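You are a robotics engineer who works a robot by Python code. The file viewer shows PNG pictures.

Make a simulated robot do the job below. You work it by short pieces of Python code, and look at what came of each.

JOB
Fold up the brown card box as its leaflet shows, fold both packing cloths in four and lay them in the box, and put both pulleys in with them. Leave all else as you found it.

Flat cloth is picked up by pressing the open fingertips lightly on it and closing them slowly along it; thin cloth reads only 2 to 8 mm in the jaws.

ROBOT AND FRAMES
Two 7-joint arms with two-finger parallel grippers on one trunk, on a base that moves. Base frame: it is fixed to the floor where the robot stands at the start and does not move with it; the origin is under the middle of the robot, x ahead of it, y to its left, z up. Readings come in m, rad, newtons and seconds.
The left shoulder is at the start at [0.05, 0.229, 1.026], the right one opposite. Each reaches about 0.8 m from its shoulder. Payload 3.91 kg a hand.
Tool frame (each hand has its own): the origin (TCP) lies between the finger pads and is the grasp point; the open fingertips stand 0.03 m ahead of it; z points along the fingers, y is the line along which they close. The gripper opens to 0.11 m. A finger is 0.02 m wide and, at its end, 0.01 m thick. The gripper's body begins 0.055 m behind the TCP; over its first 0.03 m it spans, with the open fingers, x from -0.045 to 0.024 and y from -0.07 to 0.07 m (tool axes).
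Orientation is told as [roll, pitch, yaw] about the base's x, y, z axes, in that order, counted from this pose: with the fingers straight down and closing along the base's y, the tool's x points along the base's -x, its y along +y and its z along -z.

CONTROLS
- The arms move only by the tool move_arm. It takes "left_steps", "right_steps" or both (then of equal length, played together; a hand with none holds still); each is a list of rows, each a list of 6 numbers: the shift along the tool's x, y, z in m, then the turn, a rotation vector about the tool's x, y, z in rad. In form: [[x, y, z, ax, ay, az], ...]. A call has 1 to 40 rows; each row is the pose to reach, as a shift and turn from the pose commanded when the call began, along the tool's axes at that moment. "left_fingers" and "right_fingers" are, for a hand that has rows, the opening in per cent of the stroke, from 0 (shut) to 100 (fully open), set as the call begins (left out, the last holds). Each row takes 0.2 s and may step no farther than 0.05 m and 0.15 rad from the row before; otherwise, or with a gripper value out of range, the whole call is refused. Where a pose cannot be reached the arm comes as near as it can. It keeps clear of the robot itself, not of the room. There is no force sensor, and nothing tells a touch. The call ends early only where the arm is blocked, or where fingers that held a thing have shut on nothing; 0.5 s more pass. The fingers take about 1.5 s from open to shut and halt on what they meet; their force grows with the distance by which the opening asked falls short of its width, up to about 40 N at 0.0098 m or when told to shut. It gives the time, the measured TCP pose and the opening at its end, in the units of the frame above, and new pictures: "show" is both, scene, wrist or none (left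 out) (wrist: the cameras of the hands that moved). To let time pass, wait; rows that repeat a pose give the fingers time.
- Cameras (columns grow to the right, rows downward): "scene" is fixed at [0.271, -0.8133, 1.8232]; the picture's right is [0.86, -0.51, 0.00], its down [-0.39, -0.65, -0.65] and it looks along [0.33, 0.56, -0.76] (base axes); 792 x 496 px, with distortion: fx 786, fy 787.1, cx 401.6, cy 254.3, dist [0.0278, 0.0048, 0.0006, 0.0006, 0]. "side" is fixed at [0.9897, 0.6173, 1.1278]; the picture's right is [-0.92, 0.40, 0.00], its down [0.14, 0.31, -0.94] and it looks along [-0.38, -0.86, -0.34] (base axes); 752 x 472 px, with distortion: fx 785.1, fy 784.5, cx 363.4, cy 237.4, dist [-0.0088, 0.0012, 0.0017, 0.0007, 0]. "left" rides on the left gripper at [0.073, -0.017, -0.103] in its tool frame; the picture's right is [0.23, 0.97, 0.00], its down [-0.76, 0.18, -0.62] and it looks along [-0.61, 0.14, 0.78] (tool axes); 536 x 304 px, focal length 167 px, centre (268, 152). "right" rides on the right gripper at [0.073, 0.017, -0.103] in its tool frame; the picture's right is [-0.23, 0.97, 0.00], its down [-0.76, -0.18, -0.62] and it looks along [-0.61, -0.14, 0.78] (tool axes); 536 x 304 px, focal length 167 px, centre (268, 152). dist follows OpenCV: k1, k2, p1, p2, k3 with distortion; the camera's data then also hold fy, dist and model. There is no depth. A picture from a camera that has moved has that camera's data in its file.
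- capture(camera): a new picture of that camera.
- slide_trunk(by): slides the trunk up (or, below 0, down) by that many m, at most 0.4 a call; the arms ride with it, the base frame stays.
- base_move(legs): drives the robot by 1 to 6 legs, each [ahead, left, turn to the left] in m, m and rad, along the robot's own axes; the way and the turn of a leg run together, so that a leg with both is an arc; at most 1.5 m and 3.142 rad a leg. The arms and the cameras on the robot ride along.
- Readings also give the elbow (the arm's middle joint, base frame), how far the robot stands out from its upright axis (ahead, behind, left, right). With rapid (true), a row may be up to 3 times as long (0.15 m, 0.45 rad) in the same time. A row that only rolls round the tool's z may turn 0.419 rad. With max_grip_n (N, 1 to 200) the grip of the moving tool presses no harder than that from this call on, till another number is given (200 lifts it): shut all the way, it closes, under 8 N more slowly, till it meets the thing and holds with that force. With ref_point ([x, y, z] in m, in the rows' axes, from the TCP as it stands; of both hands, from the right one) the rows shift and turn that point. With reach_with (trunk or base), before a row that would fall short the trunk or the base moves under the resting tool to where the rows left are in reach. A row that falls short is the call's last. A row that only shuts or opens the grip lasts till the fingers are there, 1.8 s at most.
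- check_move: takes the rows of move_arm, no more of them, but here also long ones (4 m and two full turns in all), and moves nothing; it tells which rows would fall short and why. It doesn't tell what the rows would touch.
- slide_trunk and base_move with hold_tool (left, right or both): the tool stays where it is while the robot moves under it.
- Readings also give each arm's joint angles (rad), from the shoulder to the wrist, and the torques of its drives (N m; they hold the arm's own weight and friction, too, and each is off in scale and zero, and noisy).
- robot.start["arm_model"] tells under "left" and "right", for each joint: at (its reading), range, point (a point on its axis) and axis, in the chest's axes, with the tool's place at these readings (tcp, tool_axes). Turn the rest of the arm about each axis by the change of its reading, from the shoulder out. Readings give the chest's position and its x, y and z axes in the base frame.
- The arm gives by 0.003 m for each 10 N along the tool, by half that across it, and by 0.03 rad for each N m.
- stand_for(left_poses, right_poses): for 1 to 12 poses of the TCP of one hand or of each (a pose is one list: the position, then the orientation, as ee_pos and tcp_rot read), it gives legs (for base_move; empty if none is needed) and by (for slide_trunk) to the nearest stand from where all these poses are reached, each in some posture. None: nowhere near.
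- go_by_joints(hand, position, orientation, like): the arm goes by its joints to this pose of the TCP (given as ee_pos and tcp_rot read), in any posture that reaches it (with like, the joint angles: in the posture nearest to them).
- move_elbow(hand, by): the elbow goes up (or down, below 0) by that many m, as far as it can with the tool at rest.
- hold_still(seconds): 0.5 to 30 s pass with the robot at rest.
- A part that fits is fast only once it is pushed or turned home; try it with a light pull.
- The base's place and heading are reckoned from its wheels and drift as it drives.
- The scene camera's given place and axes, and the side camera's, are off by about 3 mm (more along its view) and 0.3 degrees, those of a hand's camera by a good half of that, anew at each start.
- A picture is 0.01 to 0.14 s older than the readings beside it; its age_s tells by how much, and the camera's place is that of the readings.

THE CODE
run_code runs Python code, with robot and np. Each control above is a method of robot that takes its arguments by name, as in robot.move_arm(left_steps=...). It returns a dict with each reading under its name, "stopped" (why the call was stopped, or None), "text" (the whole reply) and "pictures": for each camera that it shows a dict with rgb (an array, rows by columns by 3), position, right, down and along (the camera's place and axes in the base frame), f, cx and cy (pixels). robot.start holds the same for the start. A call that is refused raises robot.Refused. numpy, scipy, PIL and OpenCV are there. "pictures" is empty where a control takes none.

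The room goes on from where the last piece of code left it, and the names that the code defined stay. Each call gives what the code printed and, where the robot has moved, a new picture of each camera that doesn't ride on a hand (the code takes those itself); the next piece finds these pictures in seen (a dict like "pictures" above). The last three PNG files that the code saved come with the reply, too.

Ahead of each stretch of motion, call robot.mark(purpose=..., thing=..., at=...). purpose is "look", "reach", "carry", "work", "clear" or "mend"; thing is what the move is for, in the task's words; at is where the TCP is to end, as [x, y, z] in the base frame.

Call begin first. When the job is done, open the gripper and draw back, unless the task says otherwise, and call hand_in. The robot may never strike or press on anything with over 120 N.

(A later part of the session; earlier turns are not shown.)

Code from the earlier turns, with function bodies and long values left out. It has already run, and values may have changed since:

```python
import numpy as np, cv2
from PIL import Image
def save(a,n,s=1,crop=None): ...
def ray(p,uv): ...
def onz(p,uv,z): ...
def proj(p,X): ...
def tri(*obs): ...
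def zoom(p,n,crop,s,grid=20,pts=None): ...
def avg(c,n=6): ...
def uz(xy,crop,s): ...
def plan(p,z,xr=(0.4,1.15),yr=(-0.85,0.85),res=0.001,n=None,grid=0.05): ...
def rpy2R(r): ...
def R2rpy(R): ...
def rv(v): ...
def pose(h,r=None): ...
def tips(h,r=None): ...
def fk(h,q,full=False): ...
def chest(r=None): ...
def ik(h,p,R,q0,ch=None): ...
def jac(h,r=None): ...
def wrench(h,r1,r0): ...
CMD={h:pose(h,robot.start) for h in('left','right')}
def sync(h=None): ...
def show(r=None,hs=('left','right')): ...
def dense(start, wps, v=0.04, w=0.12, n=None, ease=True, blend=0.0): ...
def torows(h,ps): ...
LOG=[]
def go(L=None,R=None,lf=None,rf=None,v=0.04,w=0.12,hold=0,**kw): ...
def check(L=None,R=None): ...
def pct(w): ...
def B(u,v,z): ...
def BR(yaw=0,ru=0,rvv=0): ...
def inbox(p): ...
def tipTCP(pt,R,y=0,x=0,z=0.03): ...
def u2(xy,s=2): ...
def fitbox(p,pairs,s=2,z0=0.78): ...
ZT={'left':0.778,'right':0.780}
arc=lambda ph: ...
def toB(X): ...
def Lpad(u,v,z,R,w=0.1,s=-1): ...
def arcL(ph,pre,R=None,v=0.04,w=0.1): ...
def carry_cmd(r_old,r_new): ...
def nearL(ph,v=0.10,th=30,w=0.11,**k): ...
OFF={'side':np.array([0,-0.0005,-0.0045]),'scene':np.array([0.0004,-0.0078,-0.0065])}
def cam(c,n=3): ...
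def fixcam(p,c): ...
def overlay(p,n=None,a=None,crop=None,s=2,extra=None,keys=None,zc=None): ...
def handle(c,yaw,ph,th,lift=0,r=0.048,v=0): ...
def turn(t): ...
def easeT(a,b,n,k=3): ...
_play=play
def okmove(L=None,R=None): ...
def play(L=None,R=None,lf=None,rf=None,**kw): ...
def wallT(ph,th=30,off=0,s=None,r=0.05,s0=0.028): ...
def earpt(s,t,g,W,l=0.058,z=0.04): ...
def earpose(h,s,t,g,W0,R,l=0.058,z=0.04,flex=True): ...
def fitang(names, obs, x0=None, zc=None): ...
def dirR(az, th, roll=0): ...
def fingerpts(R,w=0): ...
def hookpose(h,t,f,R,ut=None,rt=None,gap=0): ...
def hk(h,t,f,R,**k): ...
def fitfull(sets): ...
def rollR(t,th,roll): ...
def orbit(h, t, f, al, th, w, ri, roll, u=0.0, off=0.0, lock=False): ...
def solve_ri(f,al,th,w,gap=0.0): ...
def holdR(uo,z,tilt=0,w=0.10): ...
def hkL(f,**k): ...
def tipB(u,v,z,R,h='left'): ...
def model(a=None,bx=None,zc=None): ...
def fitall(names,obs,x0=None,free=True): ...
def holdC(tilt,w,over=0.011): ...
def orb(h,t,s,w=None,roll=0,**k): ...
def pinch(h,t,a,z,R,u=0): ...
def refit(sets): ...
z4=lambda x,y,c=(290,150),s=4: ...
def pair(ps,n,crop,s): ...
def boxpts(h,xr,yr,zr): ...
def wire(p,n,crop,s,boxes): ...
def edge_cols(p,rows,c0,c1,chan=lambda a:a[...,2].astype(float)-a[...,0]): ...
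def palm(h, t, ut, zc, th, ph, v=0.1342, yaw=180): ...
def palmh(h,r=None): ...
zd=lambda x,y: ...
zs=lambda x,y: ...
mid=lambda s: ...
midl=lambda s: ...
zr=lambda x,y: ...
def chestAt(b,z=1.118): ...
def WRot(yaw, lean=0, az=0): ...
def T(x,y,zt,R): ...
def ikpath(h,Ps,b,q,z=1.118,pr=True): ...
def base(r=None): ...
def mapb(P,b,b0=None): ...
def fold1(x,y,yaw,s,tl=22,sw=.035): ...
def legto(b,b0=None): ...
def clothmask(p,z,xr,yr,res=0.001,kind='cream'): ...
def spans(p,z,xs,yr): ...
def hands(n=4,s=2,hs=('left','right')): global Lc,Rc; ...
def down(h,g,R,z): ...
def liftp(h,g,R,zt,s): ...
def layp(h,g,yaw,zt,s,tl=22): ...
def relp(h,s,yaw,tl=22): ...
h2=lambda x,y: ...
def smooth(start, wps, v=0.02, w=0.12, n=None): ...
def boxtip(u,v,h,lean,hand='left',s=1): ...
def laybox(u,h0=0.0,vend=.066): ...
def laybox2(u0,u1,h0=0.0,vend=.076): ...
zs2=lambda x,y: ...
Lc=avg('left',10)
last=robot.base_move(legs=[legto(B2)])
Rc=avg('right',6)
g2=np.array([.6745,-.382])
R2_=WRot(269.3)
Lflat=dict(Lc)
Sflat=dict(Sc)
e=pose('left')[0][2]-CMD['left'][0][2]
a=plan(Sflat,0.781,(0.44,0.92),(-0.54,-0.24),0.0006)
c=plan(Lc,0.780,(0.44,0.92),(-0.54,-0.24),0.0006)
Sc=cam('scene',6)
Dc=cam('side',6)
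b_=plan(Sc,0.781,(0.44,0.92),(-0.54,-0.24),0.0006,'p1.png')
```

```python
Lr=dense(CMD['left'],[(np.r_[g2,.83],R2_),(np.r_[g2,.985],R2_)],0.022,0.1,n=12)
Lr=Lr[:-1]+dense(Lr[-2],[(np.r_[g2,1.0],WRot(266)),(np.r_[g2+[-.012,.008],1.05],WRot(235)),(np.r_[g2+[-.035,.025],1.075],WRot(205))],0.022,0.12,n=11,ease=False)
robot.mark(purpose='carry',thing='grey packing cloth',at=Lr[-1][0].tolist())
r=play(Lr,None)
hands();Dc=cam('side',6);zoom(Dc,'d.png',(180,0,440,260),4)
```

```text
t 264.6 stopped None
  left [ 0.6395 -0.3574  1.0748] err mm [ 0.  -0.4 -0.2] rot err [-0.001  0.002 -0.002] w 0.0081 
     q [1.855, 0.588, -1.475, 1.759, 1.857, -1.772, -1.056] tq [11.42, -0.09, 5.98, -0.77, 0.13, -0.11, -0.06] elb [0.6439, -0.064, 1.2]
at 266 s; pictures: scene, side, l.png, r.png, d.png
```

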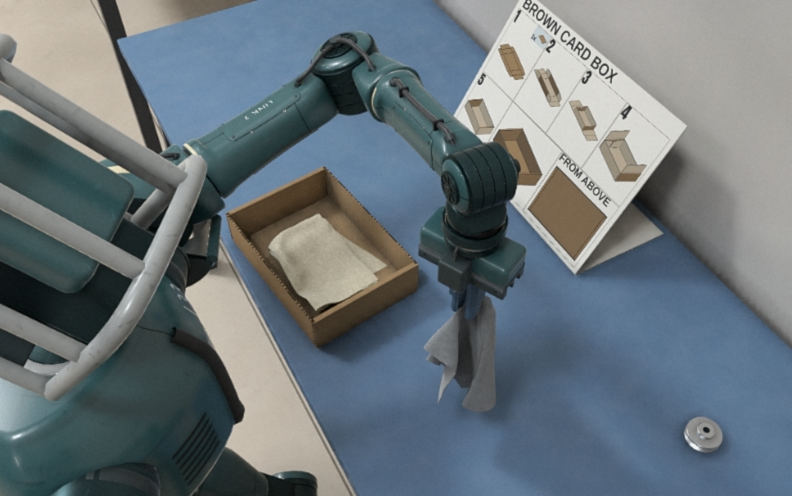

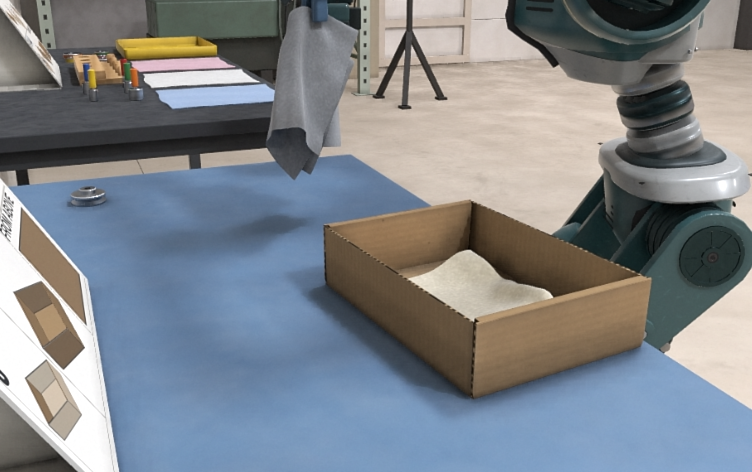

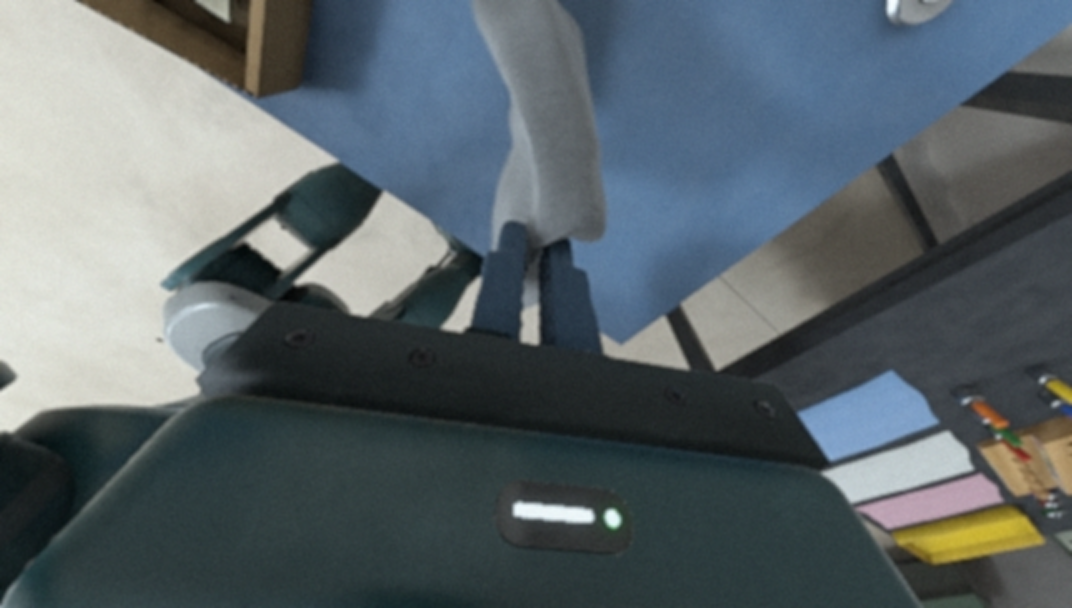

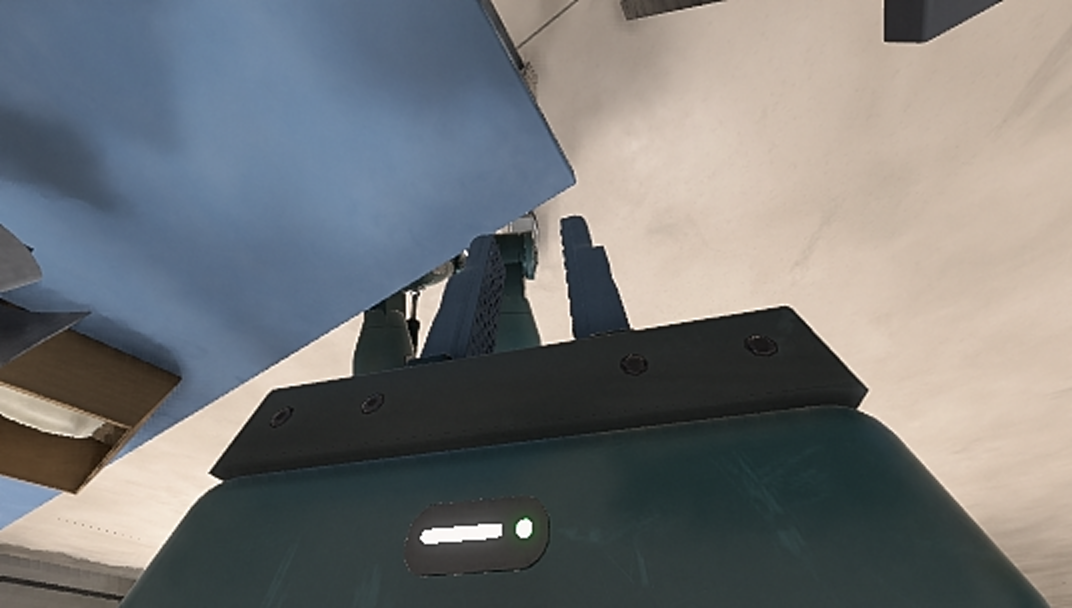

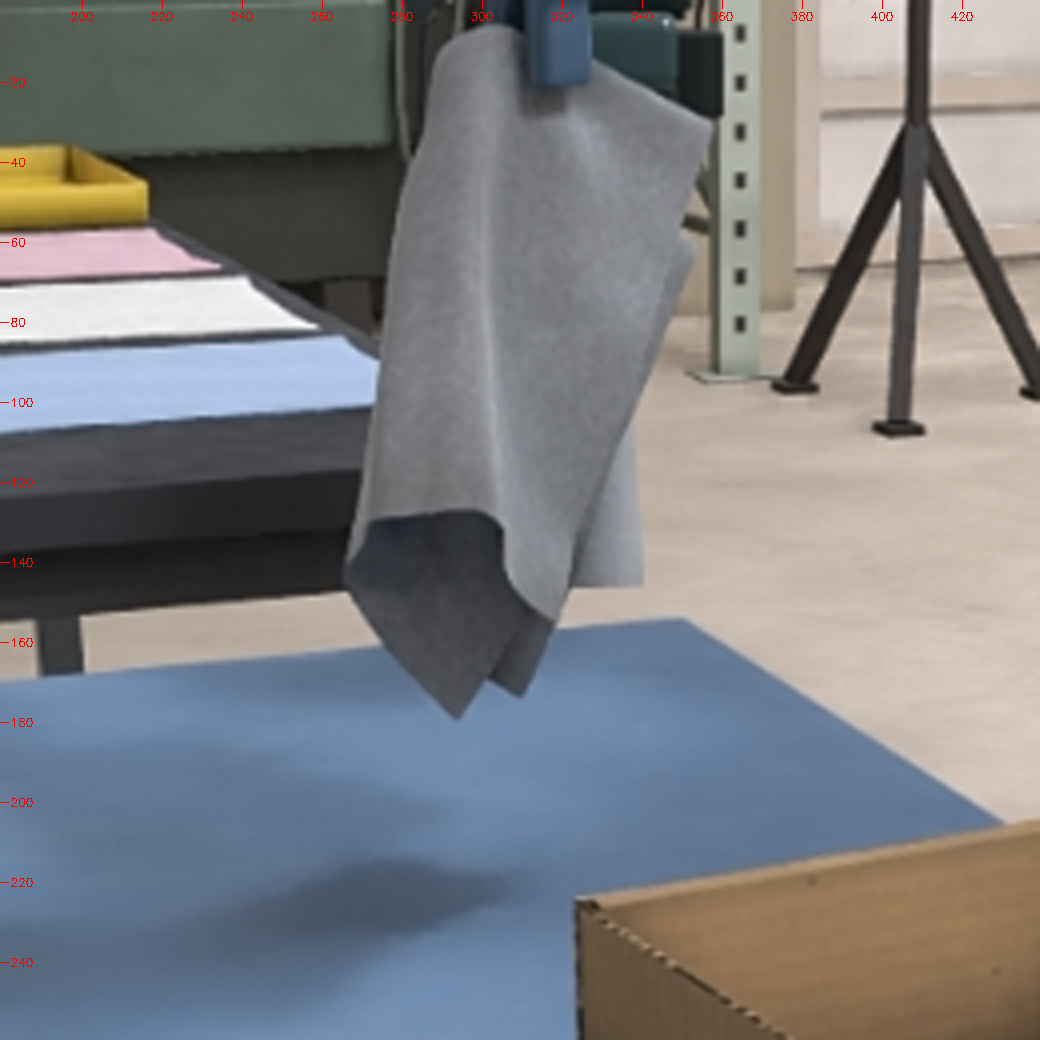

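```python
from PIL import Image
import inspect
S=cam('scene'); D=cam('side')
Image.fromarray(S['rgb']).resize((1584,992),Image.LANCZOS).save('a.png')
Image.fromarray(D['rgb']).resize((1504,944),Image.LANCZOS).save('b.png')
print(last['text'])
```

```text
t: 264.6
left_ee_pos: [0.6395, -0.3574, 1.0748]
left_tcp_rot: [0.0, -0.002, -2.707]
left_gripper_width: 0.0081
left_joint angles: [1.855, 0.588, -1.475, 1.759, 1.857, -1.772, -1.056]
left_joint torques: [11.42, -0.09, 5.98, -0.77, 0.13, -0.11, -0.06]
left_elbow: [0.6439, -0.064, 1.2]
right_ee_pos: [0.492, -0.6715, 0.9497]
right_tcp_rot: [-0.003, 0.002, 2.791]
right_gripper_width: 0.0281
right_joint angles: [1.517, 0.946, -1.445, 1.934, -1.571, 1.655, 0.897]
right_joint torques: [12.47, -0.04, 4.24, 0.28, -0.05, 0.0, -0.05]
right_elbow: [0.226, -0.8098, 1.1142]
left joints allow a turn about the tool's z of: [1.92, -4.538]
trunk travel left (down, up): [-0.343, 0.16]
robot x, y, heading: [0.202, -0.28, -0.443]
stands out: [0.53, 0.3, 0.44, 0.53]
chest position: [0.2019, -0.2808, 1.1222]
chest axes: [[0.9047, -0.4261, 0.0], [0.4261, 0.9047, 0.0], [0.0, 0.0, 1.0]]
at 266 s; pictures: a.png, b.png
```

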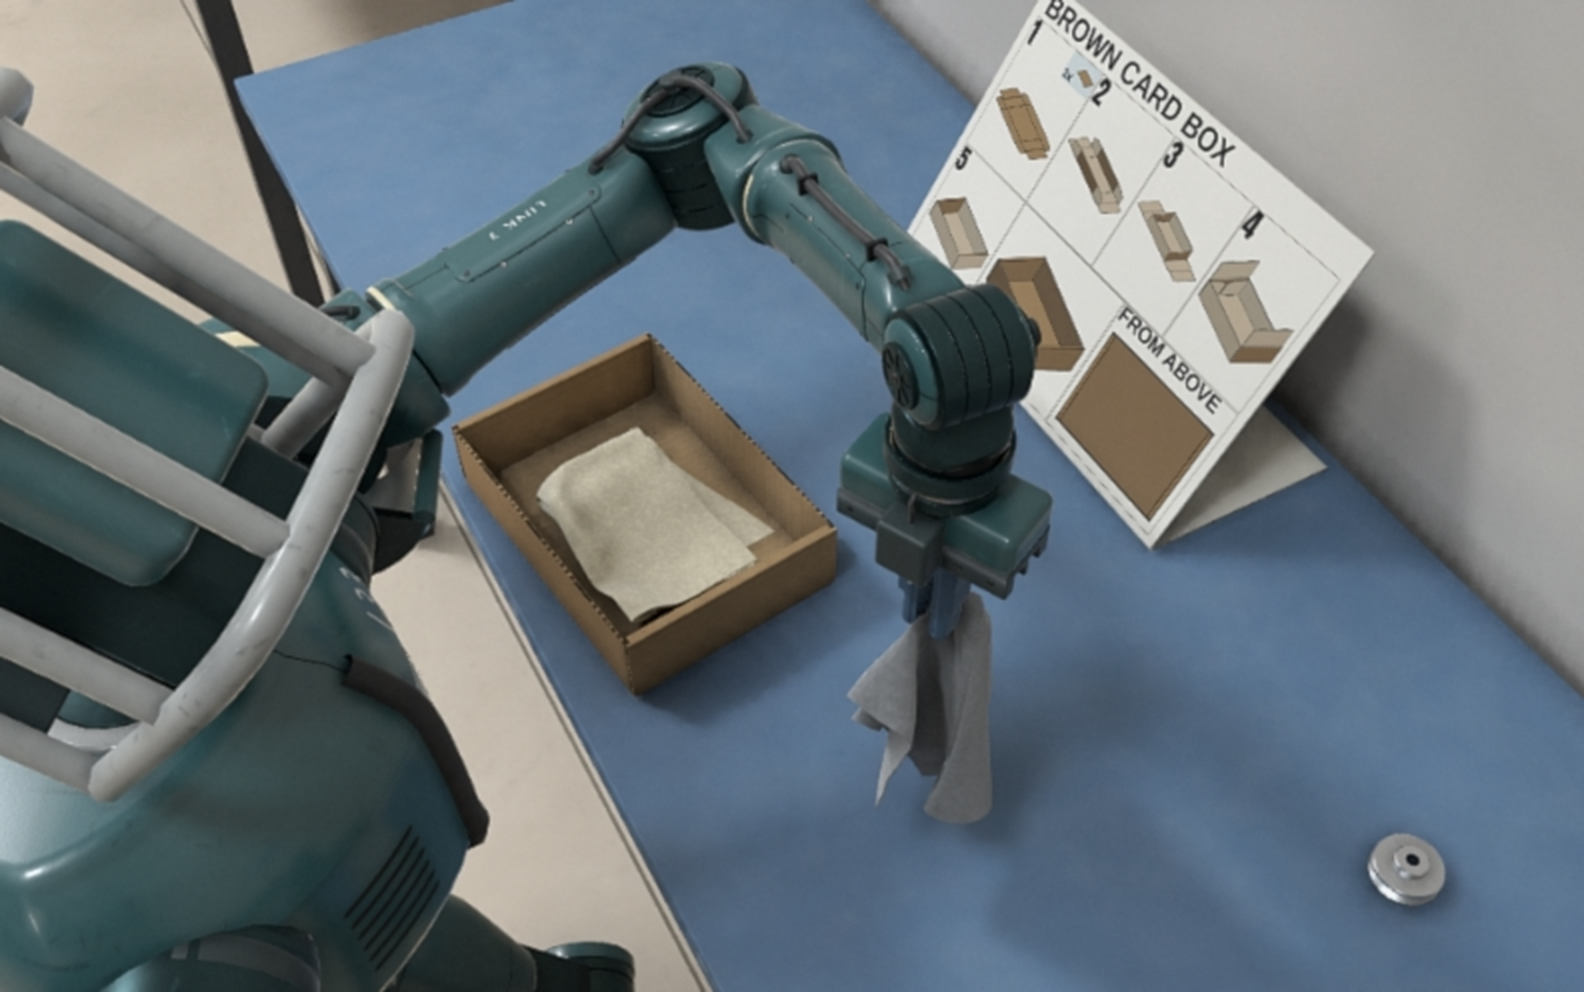

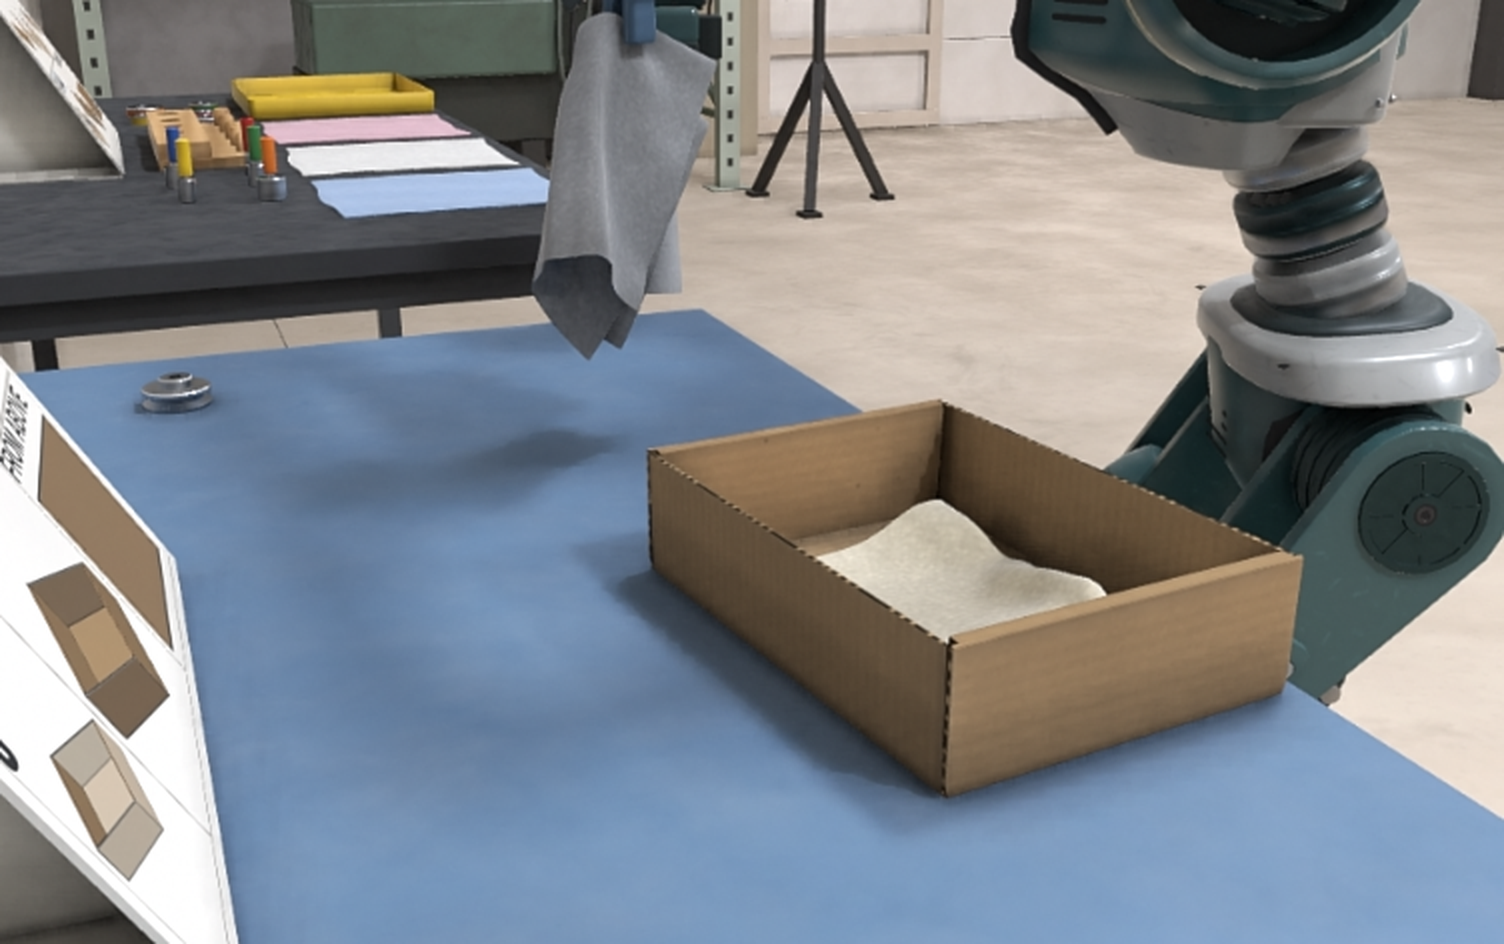

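```python
S=avg('scene',6); D=avg('side',6)
hands()
a=cv2.resize(S['rgb'][270:430,400:520],None,fx=6,fy=6,interpolation=cv2.INTER_CUBIC)
b=cv2.resize(D['rgb'][0:192,245:385],None,fx=5,fy=5,interpolation=cv2.INTER_CUBIC)
Image.fromarray(np.hstack([a,b])).save('a.png')
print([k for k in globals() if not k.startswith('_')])
```

```text
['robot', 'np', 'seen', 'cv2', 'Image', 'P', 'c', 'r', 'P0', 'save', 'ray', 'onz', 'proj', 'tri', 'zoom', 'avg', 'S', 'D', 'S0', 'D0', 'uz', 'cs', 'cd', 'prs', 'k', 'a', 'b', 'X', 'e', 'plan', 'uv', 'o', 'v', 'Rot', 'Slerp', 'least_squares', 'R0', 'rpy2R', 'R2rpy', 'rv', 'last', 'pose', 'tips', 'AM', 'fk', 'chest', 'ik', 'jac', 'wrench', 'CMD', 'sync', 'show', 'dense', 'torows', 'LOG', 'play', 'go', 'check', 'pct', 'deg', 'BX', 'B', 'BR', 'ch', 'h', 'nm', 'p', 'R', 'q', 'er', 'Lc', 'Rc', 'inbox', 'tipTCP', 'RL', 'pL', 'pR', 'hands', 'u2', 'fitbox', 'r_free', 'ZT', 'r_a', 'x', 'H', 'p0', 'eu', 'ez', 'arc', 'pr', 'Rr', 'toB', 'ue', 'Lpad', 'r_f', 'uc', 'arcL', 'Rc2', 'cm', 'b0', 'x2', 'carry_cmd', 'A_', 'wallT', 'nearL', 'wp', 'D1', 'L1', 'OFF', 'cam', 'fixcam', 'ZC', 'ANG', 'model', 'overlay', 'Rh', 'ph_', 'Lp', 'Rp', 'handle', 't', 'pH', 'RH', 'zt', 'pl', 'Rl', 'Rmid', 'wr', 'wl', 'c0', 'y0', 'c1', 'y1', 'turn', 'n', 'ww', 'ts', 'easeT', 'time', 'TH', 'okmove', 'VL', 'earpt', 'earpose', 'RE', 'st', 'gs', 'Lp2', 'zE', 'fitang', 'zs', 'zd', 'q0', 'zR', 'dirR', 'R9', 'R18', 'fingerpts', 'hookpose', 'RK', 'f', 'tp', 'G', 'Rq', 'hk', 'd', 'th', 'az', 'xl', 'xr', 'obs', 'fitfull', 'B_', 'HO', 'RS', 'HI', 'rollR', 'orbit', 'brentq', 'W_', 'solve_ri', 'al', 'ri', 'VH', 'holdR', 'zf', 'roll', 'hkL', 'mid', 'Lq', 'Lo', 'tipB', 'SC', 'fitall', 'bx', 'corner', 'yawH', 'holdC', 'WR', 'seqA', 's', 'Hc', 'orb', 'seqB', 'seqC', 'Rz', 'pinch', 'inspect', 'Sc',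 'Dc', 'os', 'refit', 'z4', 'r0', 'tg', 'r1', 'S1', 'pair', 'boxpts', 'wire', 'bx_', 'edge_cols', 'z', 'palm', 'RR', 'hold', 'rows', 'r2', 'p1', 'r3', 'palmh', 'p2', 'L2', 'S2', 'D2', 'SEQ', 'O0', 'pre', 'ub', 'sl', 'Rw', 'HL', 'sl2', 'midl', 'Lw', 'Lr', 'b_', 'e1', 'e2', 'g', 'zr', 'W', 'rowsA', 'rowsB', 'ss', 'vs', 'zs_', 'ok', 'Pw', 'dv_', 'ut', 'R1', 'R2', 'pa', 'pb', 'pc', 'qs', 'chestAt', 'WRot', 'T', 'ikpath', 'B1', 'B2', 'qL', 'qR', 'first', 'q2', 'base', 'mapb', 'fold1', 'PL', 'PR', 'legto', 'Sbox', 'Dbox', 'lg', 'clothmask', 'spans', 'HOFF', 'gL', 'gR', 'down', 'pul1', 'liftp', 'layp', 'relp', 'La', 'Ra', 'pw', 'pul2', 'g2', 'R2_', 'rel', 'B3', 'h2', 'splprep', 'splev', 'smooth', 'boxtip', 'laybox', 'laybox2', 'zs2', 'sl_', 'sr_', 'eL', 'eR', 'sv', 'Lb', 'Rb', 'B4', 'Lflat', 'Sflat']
at 266 s; pictures: l.png, r.png, a.png
```

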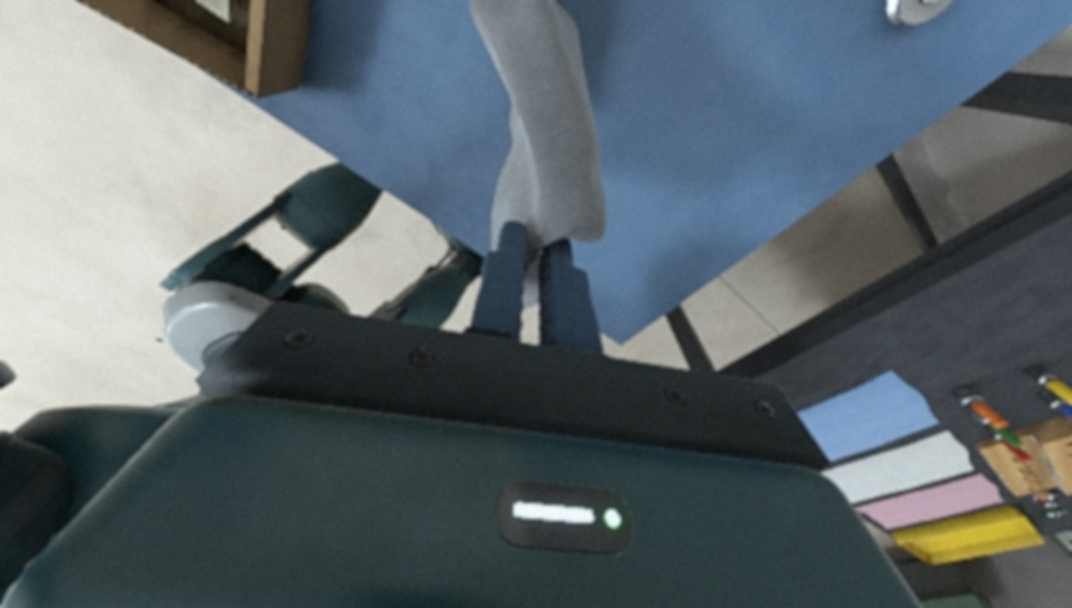

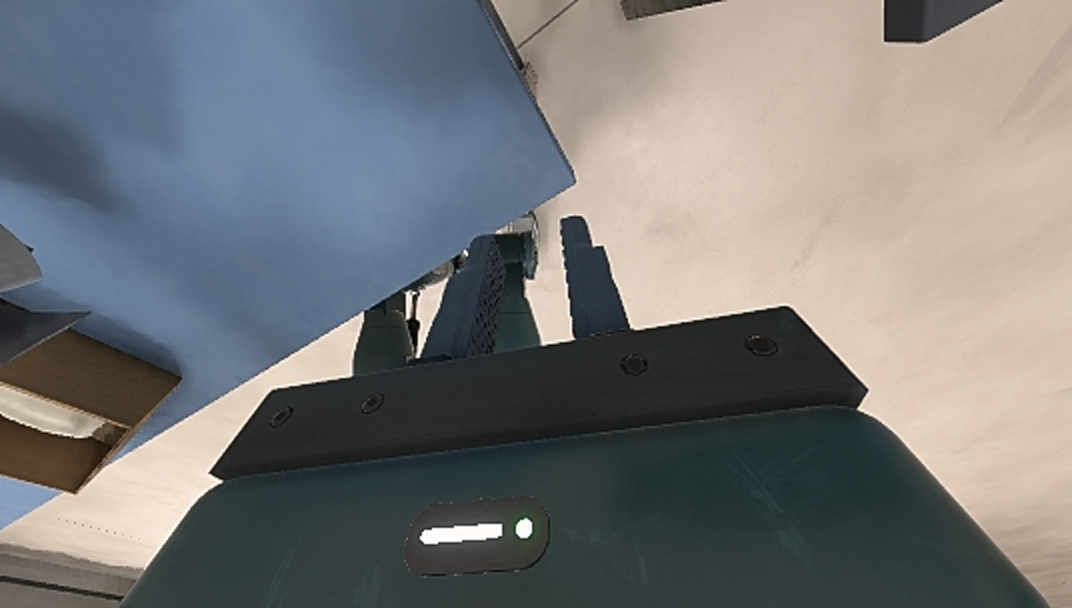

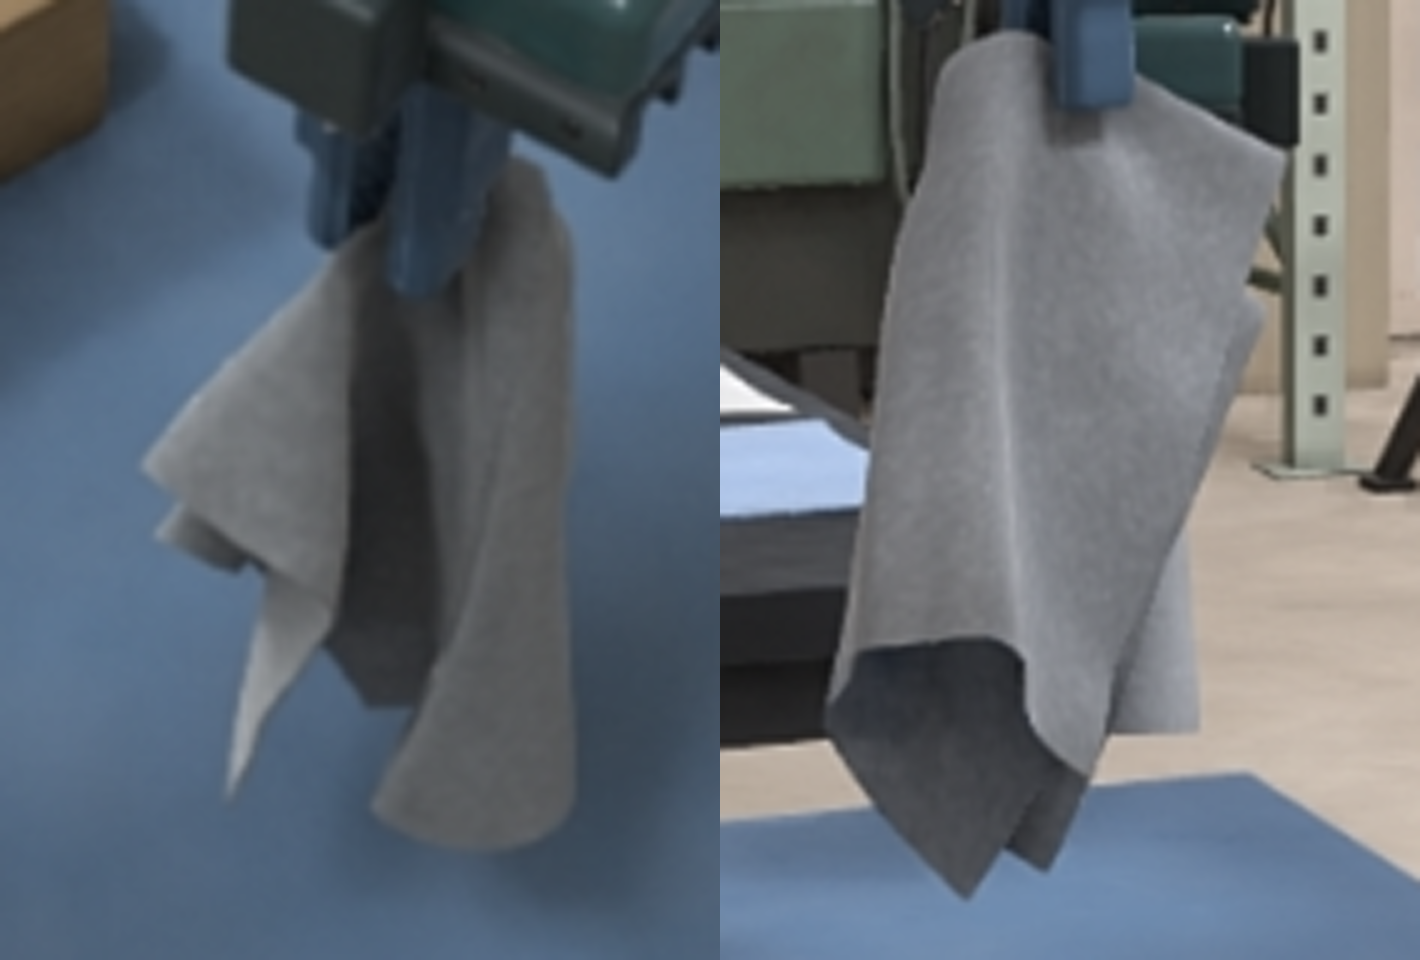

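```python
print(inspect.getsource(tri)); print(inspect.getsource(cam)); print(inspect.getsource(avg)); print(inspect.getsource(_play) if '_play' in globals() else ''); print(OFF)
sp={'s1':(145,465),'s2':(155,535),'s3':(228,800),'s4':(365,705),'s5':(372,805),'s6':(328,640),'s7':(240,572),'s8':(570,810),'s9':(480,850),'s10':(415,708)}
dp={'d1':(1285,150),'d2':(1255,295),'d3':(1198,730),'d4':(1085,778),'d5':(968,897),'d6':(1048,870),'d7':(828,708),'d8':(1020,650),'d9':(860,650)}
S=cam('scene');D=cam('side')
for k,a in sp.items():
    for j,b in dp.items():
        ua=(400+(a[0]+.5)/6-.5,270+(a[1]+.5)/6-.5);ub=(245+(b[0]-720+.5)/5-.5,(b[1]+.5)/5-.5)
        X,e=tri(S,ua,D,ub) if tri.__code__.co_argcount==4 else tri([(S,ua),(D,ub)])
        if np.max(e)<0.004: print(k,j,np.round(X,3),np.round(e,4))
print(len(LOG),LOG[-1] if LOG else None)
```

```text
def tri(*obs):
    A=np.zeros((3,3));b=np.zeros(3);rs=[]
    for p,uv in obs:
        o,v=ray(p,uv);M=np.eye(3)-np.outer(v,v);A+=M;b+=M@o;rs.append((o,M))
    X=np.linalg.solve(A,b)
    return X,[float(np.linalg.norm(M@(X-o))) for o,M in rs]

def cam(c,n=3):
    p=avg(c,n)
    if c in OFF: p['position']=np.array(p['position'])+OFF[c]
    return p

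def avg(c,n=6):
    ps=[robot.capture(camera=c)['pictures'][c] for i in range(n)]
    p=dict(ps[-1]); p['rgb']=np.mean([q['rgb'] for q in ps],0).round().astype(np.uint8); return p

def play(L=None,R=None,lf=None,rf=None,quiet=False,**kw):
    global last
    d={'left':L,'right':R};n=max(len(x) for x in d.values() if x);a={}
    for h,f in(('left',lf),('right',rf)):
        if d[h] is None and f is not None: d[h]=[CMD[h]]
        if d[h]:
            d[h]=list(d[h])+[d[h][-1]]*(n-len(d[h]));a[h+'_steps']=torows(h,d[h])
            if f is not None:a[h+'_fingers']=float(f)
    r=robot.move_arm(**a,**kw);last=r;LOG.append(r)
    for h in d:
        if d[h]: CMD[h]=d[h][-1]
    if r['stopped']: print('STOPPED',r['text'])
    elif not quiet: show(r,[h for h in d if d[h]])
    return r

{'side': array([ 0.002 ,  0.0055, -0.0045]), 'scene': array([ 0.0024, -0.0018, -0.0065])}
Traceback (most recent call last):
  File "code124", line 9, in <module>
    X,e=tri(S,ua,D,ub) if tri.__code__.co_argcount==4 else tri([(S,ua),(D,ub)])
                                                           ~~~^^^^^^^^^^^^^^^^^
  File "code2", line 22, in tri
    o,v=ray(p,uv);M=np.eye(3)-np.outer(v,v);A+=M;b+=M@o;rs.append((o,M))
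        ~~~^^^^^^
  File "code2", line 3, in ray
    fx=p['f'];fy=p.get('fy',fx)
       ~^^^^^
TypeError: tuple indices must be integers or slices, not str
at 266 s; pictures: none, as the robot has not moved
```

```python
for k,a in sp.items():
    for j,b in dp.items():
        ua=(400+(a[0]+.5)/6-.5,270+(a[1]+.5)/6-.5);ub=(245+(b[0]-720+.5)/5-.5,(b[1]+.5)/5-.5)
        X,e=tri((S,ua),(D,ub))
        if np.max(e)<0.005:
            p,R=CMD['left'];print(k,j,np.round(X,3),'tool',np.round(R.T@(X-p),3),np.round(e,4))
for r in LOG[-40:]: print(r['t'],r['left_gripper_width'],r['right_gripper_width'],np.round(r['left_ee_pos'],3),np.round(r['right_ee_pos'],3))
zoom(Lflat,'a.png',(130,0,400,200),4); zoom(Sflat,'b.png',(330,280,620,496),4)
```

```text
s1 d1 [ 0.564 -0.378  1.03 ] tool [-0.077 -0.013  0.045] [0.0016 0.0016]
s1 d2 [ 0.579 -0.359  0.994] tool [-0.055 -0.024  0.081] [0.0002 0.0002]
s1 d3 [ 0.618 -0.302  0.892] tool [ 0.004 -0.059  0.183] [0.0013 0.0013]
s2 d1 [ 0.558 -0.392  1.029] tool [-0.089 -0.003  0.046] [0.0014 0.0014]
s2 d2 [ 0.573 -0.373  0.992] tool [-0.067 -0.013  0.083] [0.0005 0.0005]
s2 d3 [ 0.612 -0.317  0.888] tool [-0.008 -0.048  0.187] [0.0016 0.0016]
s3 d1 [ 0.538 -0.446  1.024] tool [-0.13   0.038  0.051] [0.004 0.004]
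s3 d2 [ 0.552 -0.429  0.986] tool [-0.109  0.028  0.089] [0.0022 0.0022]
s3 d3 [ 0.591 -0.377  0.873] tool [-0.052 -0.002  0.202] [0.0013 0.0013]
s4 d4 [ 0.631 -0.368  0.866] tool [-0.012  0.007  0.209] [0.0042 0.0042]
s4 d6 [ 0.643 -0.358  0.843] tool [0.003 0.003 0.232] [0.0012 0.0012]
s5 d4 [ 0.622 -0.389  0.86 ] tool [-0.029  0.021  0.215] [0.0025 0.0025]
s5 d6 [ 0.634 -0.379  0.837] tool [-0.015  0.018  0.238] [0.0007 0.0007]
s6 d4 [ 0.635 -0.352  0.87 ] tool [-0.002 -0.007  0.205] [0.0017 0.0017]
s6 d6 [ 0.646 -0.342  0.847] tool [ 0.013 -0.011  0.228] [0.0014 0.0014]
s9 d5 [ 0.652 -0.397  0.826] tool [-0.006  0.042  0.249] [0. 0.]
s9 d8 [ 0.627 -0.424  0.89 ] tool [-0.04   0.055  0.185] [0.0011 0.0011]
s10 d5 [ 0.66  -0.363  0.835] tool [0.016 0.014 0.24 ] [0.0033 0.0033]
s10 d8 [ 0.635 -0.391  0.897] tool [-0.018  0.029  0.178] [0.002 0.002]
129.3 0.0089 0.0755 [0.578 0.128 0.82 ] [ 0.525 -0.037  0.815]
130.2 0.0089 0.0755 [0.578 0.128 0.82 ] [ 0.524 -0.038  0.815]
131.0 0.0089 0.0755 [0.578 0.128 0.82 ] [ 0.523 -0.038  0.815]
132.0 0.0152 0.0751 [0.578 0.126 0.81 ] [ 0.525 -0.037  0.815]
134.4 0.0152 0.0751 [0.604 0.127 0.827] [ 0.526 -0.037  0.814]
134.8 0.0092 0.0751 [0.604 0.13  0.827] [ 0.526 -0.037  0.814]
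135.8 0.0092 0.0751 [0.604 0.13  0.826] [ 0.526 -0.037  0.814]
137.3 0.0092 0.0751 [0.604 0.13  0.825] [ 0.526 -0.037  0.814]
138.4 0.0096 0.0755 [0.606 0.13  0.826] [ 0.527 -0.037  0.814]
140.5 0.0403 0.0751 [0.604 0.13  0.837] [ 0.527 -0.036  0.814]
145.8 0.0992 0.0751 [ 0.591 -0.002  0.81 ] [ 0.61  -0.327  0.854]
149.6 0.0992 0.0451 [ 0.591 -0.002  0.81 ] [ 0.605 -0.146  0.876]
152.2 0.0992 0.0462 [ 0.592 -0.002  0.81 ] [ 0.605 -0.123  0.84 ]
154.4 0.0995 0.027 [ 0.593 -0.004  0.81 ] [ 0.608 -0.135  0.829]
156.5 0.0984 0.0192 [ 0.595 -0.004  0.81 ] [ 0.624 -0.137  0.832]
157.7 0.0988 0.0118 [ 0.595 -0.004  0.81 ] [ 0.624 -0.14   0.832]
158.8 0.0988 0.0089 [ 0.595 -0.004  0.81 ] [ 0.624 -0.141  0.832]
160.4 0.0988 0.0104 [ 0.595 -0.004  0.81 ] [ 0.625 -0.141  0.83 ]
162.4 0.0988 0.0455 [ 0.595 -0.004  0.81 ] [ 0.62  -0.139  0.846]
166.2 0.0503 0.0503 [0.48  0.004 0.914] [ 0.707 -0.107  0.913]
172.1 0.0503 0.0503 [0.567 0.56  0.809] [0.823 0.556 0.812]
178.6 0.0022 0.0022 [0.567 0.559 0.809] [0.823 0.556 0.812]
181.2 0.0022 0.0022 [0.567 0.596 0.93 ] [0.823 0.59  0.933]
185.8 0.0022 0.0022 [0.567 0.448 0.818] [0.823 0.443 0.821]
189.9 0.0281 0.0281 [0.696 0.505 0.92 ] [0.745 0.272 0.95 ]
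191.6 0.0503 0.0281 [0.695 0.503 0.809] [0.744 0.272 0.95 ]
197.5 0.0063 0.0281 [0.696 0.502 0.81 ] [0.744 0.272 0.95 ]
202.2 0.0026 0.0281 [0.696 0.503 1.07 ] [0.745 0.272 0.95 ]
216.3 0.0026 0.0281 [0.585 0.072 0.824] [ 0.554 -0.322  0.95 ]
221.2 0.0026 0.0281 [ 0.605 -0.135  0.995] [ 0.554 -0.322  0.95 ]
226.4 0.0026 0.0281 [0.579 0.082 0.824] [ 0.554 -0.322  0.95 ]
230.1 0.0218 0.0503 [0.752 0.096 0.925] [ 0.52  -0.007  0.925]
234.7 0.0496 0.0503 [ 0.798 -0.444  0.809] [ 0.549 -0.443  0.812]
240.9 0.0022 0.0022 [ 0.799 -0.444  0.808] [ 0.549 -0.443  0.812]
246.4 0.0022 0.0022 [ 0.799 -0.331  0.818] [ 0.549 -0.332  0.821]
251.0 0.0281 0.0281 [ 0.675 -0.383  0.92 ] [ 0.492 -0.672  0.95 ]
252.6 0.0544 0.0281 [ 0.674 -0.383  0.809] [ 0.491 -0.671  0.951]
259.0 0.0122 0.0281 [ 0.674 -0.384  0.809] [ 0.492 -0.671  0.95 ]
259.8 0.0104 0.0281 [ 0.674 -0.384  0.809] [ 0.492 -0.671  0.95 ]
264.6 0.0081 0.0281 [ 0.64  -0.357  1.075] [ 0.492 -0.672  0.95 ]
at 266 s; pictures: a.png, b.png
```

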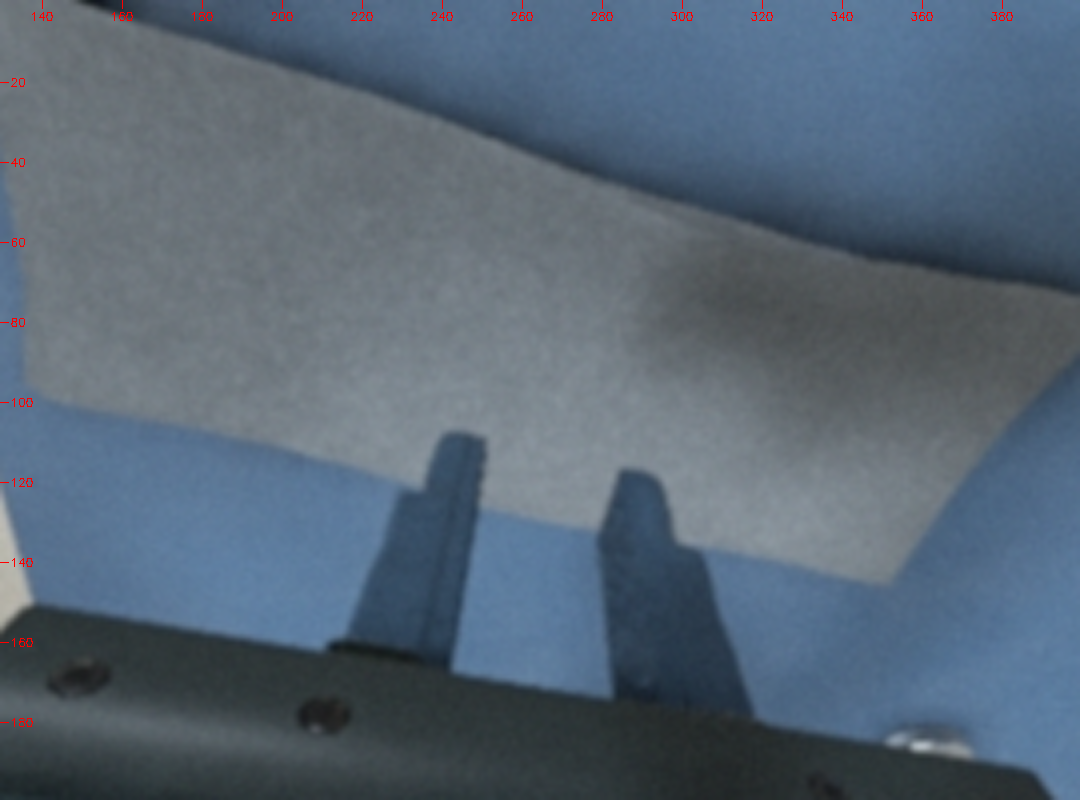

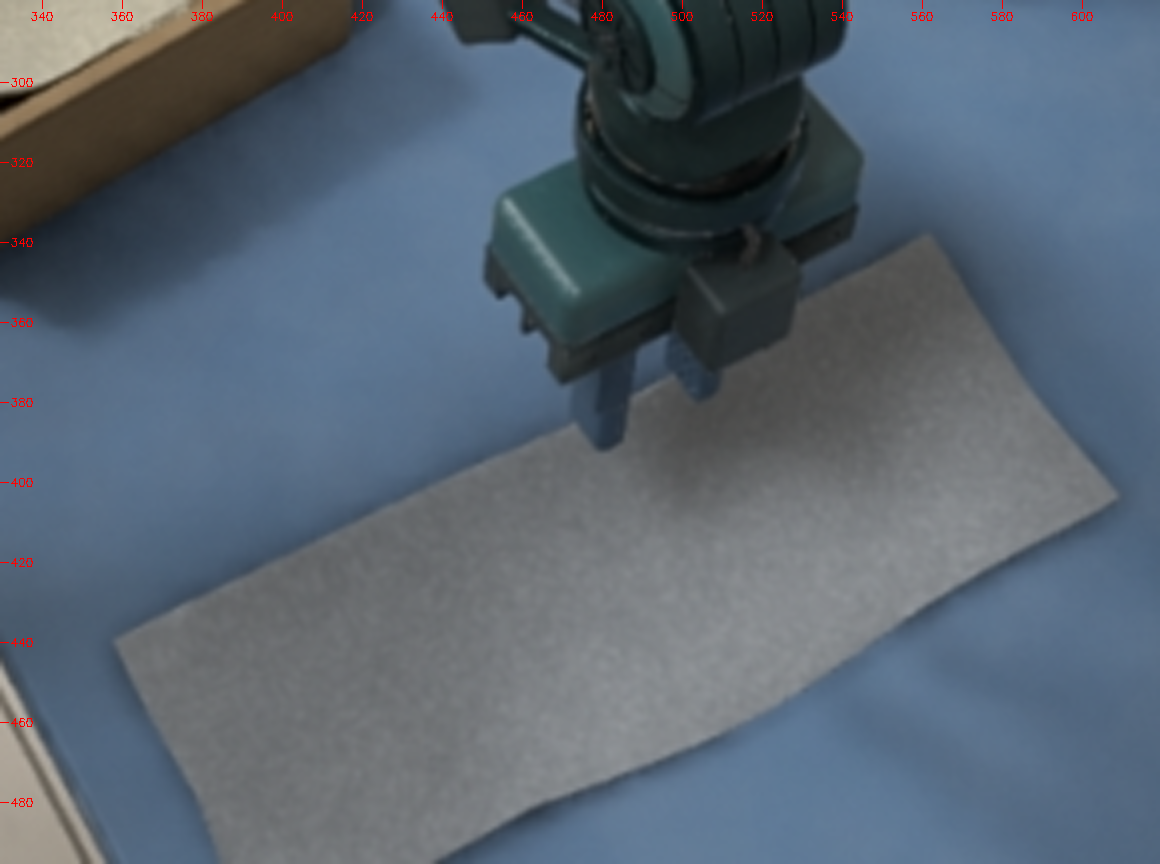

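```python
sync()
zt=ZT['left'];print(zt)
wps=[T(0.78,-0.375,zt+0.255,WRot(250,5,180)),T(0.89,-0.375,zt+0.232,WRot(270,10,180))]
r1=smooth(CMD['left'],wps,0.022,0.12)
wp2=[T(x,-0.375,zt+h,WRot(270,l,180)) for x,h,l in [(.872,.195,11),(.825,.135,14),(.765,.075,19),(.705,.03,24),(.66,.018,25)]]
r2=smooth(r1[-1],wp2,0.018,0.1)
print(len(r1),len(r2)); print(okmove(r1+r2,None))
ikpath('left',[r1[-1]]+wp2,base(),np.array(last['left_joint angles']))
```

```text
0.778
14 23
(True, 'every row is in reach')
  left [ 0.885 -0.375  1.04 ] [ 1.79  0.25 -1.67  0.63  1.6  -1.59 -0.75] err 0.0 0.0 margin j6 0.41
  left [ 0.866 -0.375  1.002] [ 1.75  0.35 -1.69  0.89  1.57 -1.52 -0.59] err 0.0 0.0 margin j6 0.48
  left [ 0.818 -0.375  0.942] [ 1.68  0.48 -1.73  1.28  1.47 -1.41 -0.32] err 0.0 0.0 margin j6 0.59
  left [ 0.755 -0.375  0.881] [ 1.61  0.53 -1.8   1.6   1.26 -1.35  0.01] err 0.0 0.0 margin j6 0.66
  left [ 0.693 -0.375  0.835] [ 1.53  0.51 -1.87  1.81  1.04 -1.37  0.31] err 0.0 0.0 margin j6 0.63
  left [ 0.647 -0.375  0.823] [ 1.5   0.47 -1.9   1.93  0.97 -1.44  0.46] err 0.0 0.0 margin j6 0.57
at 266 s; pictures: scene, side
```

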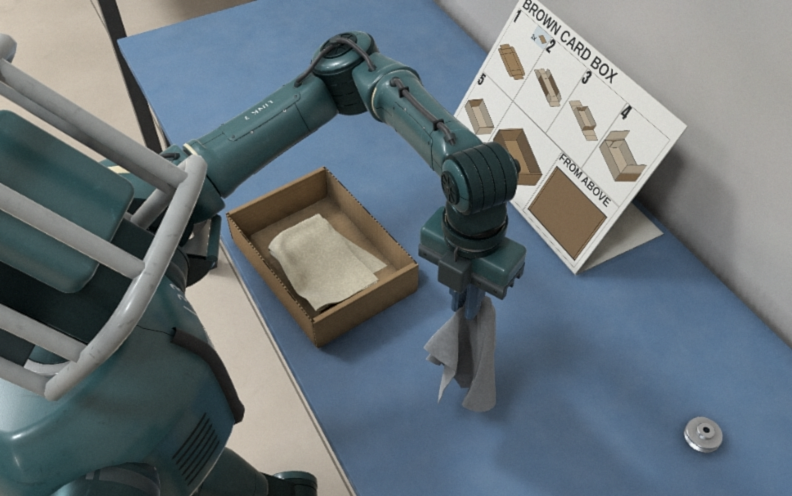

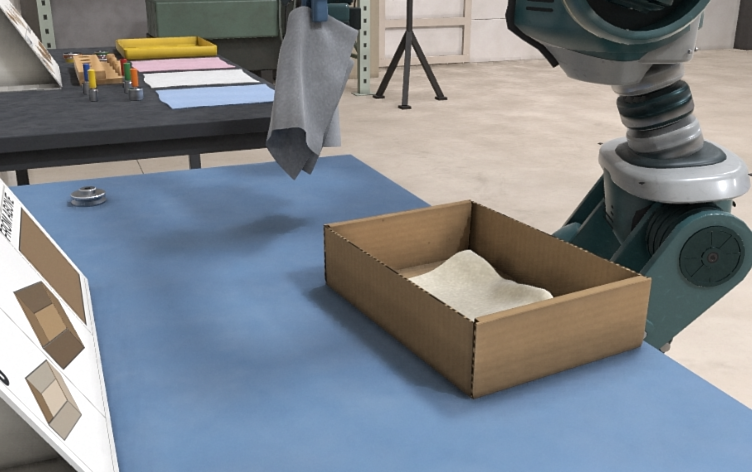

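```python
robot.mark(purpose='mend',thing='grey packing cloth',at=[float(x) for x in r2[-1][0]])
play(r1,None)
S=cam('scene',5);D=cam('side',5)
c=proj(S,[CMD['left'][0]+[0,0,-.12]])[0].astype(int);d=proj(D,[CMD['left'][0]+[0,0,-.12]])[0].astype(int);print(c,d)
def crop(p,c,w,h,s):
    a=np.pad(p['rgb'],((200,200),(200,200),(0,0)));x0,y0=int(c[0]-w//2),int(c[1]-h//2);print('crop origin',x0,y0,'scale',s)
    return cv2.resize(a[y0+200:y0+200+h,x0+200:x0+200+w],None,fx=s,fy=s,interpolation=cv2.INTER_CUBIC)
Image.fromarray(np.hstack([crop(S,c,150,190,5),crop(D,d,150,190,5)])).save('a.png')
```

```text
t 269.3 stopped None
  left [ 0.8846 -0.3747  1.0401] err mm [-0.2  0.3  0.6] rot err [-0.004 -0.003  0.004] w 0.0078 
     q [1.77, 0.278, -1.634, 0.693, 1.567, -1.592, -0.719] tq [16.4, 0.35, 3.63, 0.18, -0.09, 0.05, -0.03] elb [0.642, -0.162, 1.1821]
[609 293] [119 131]
crop origin 534 198 scale 5
crop origin 44 36 scale 5
at 271 s; pictures: scene, side, a.png
```

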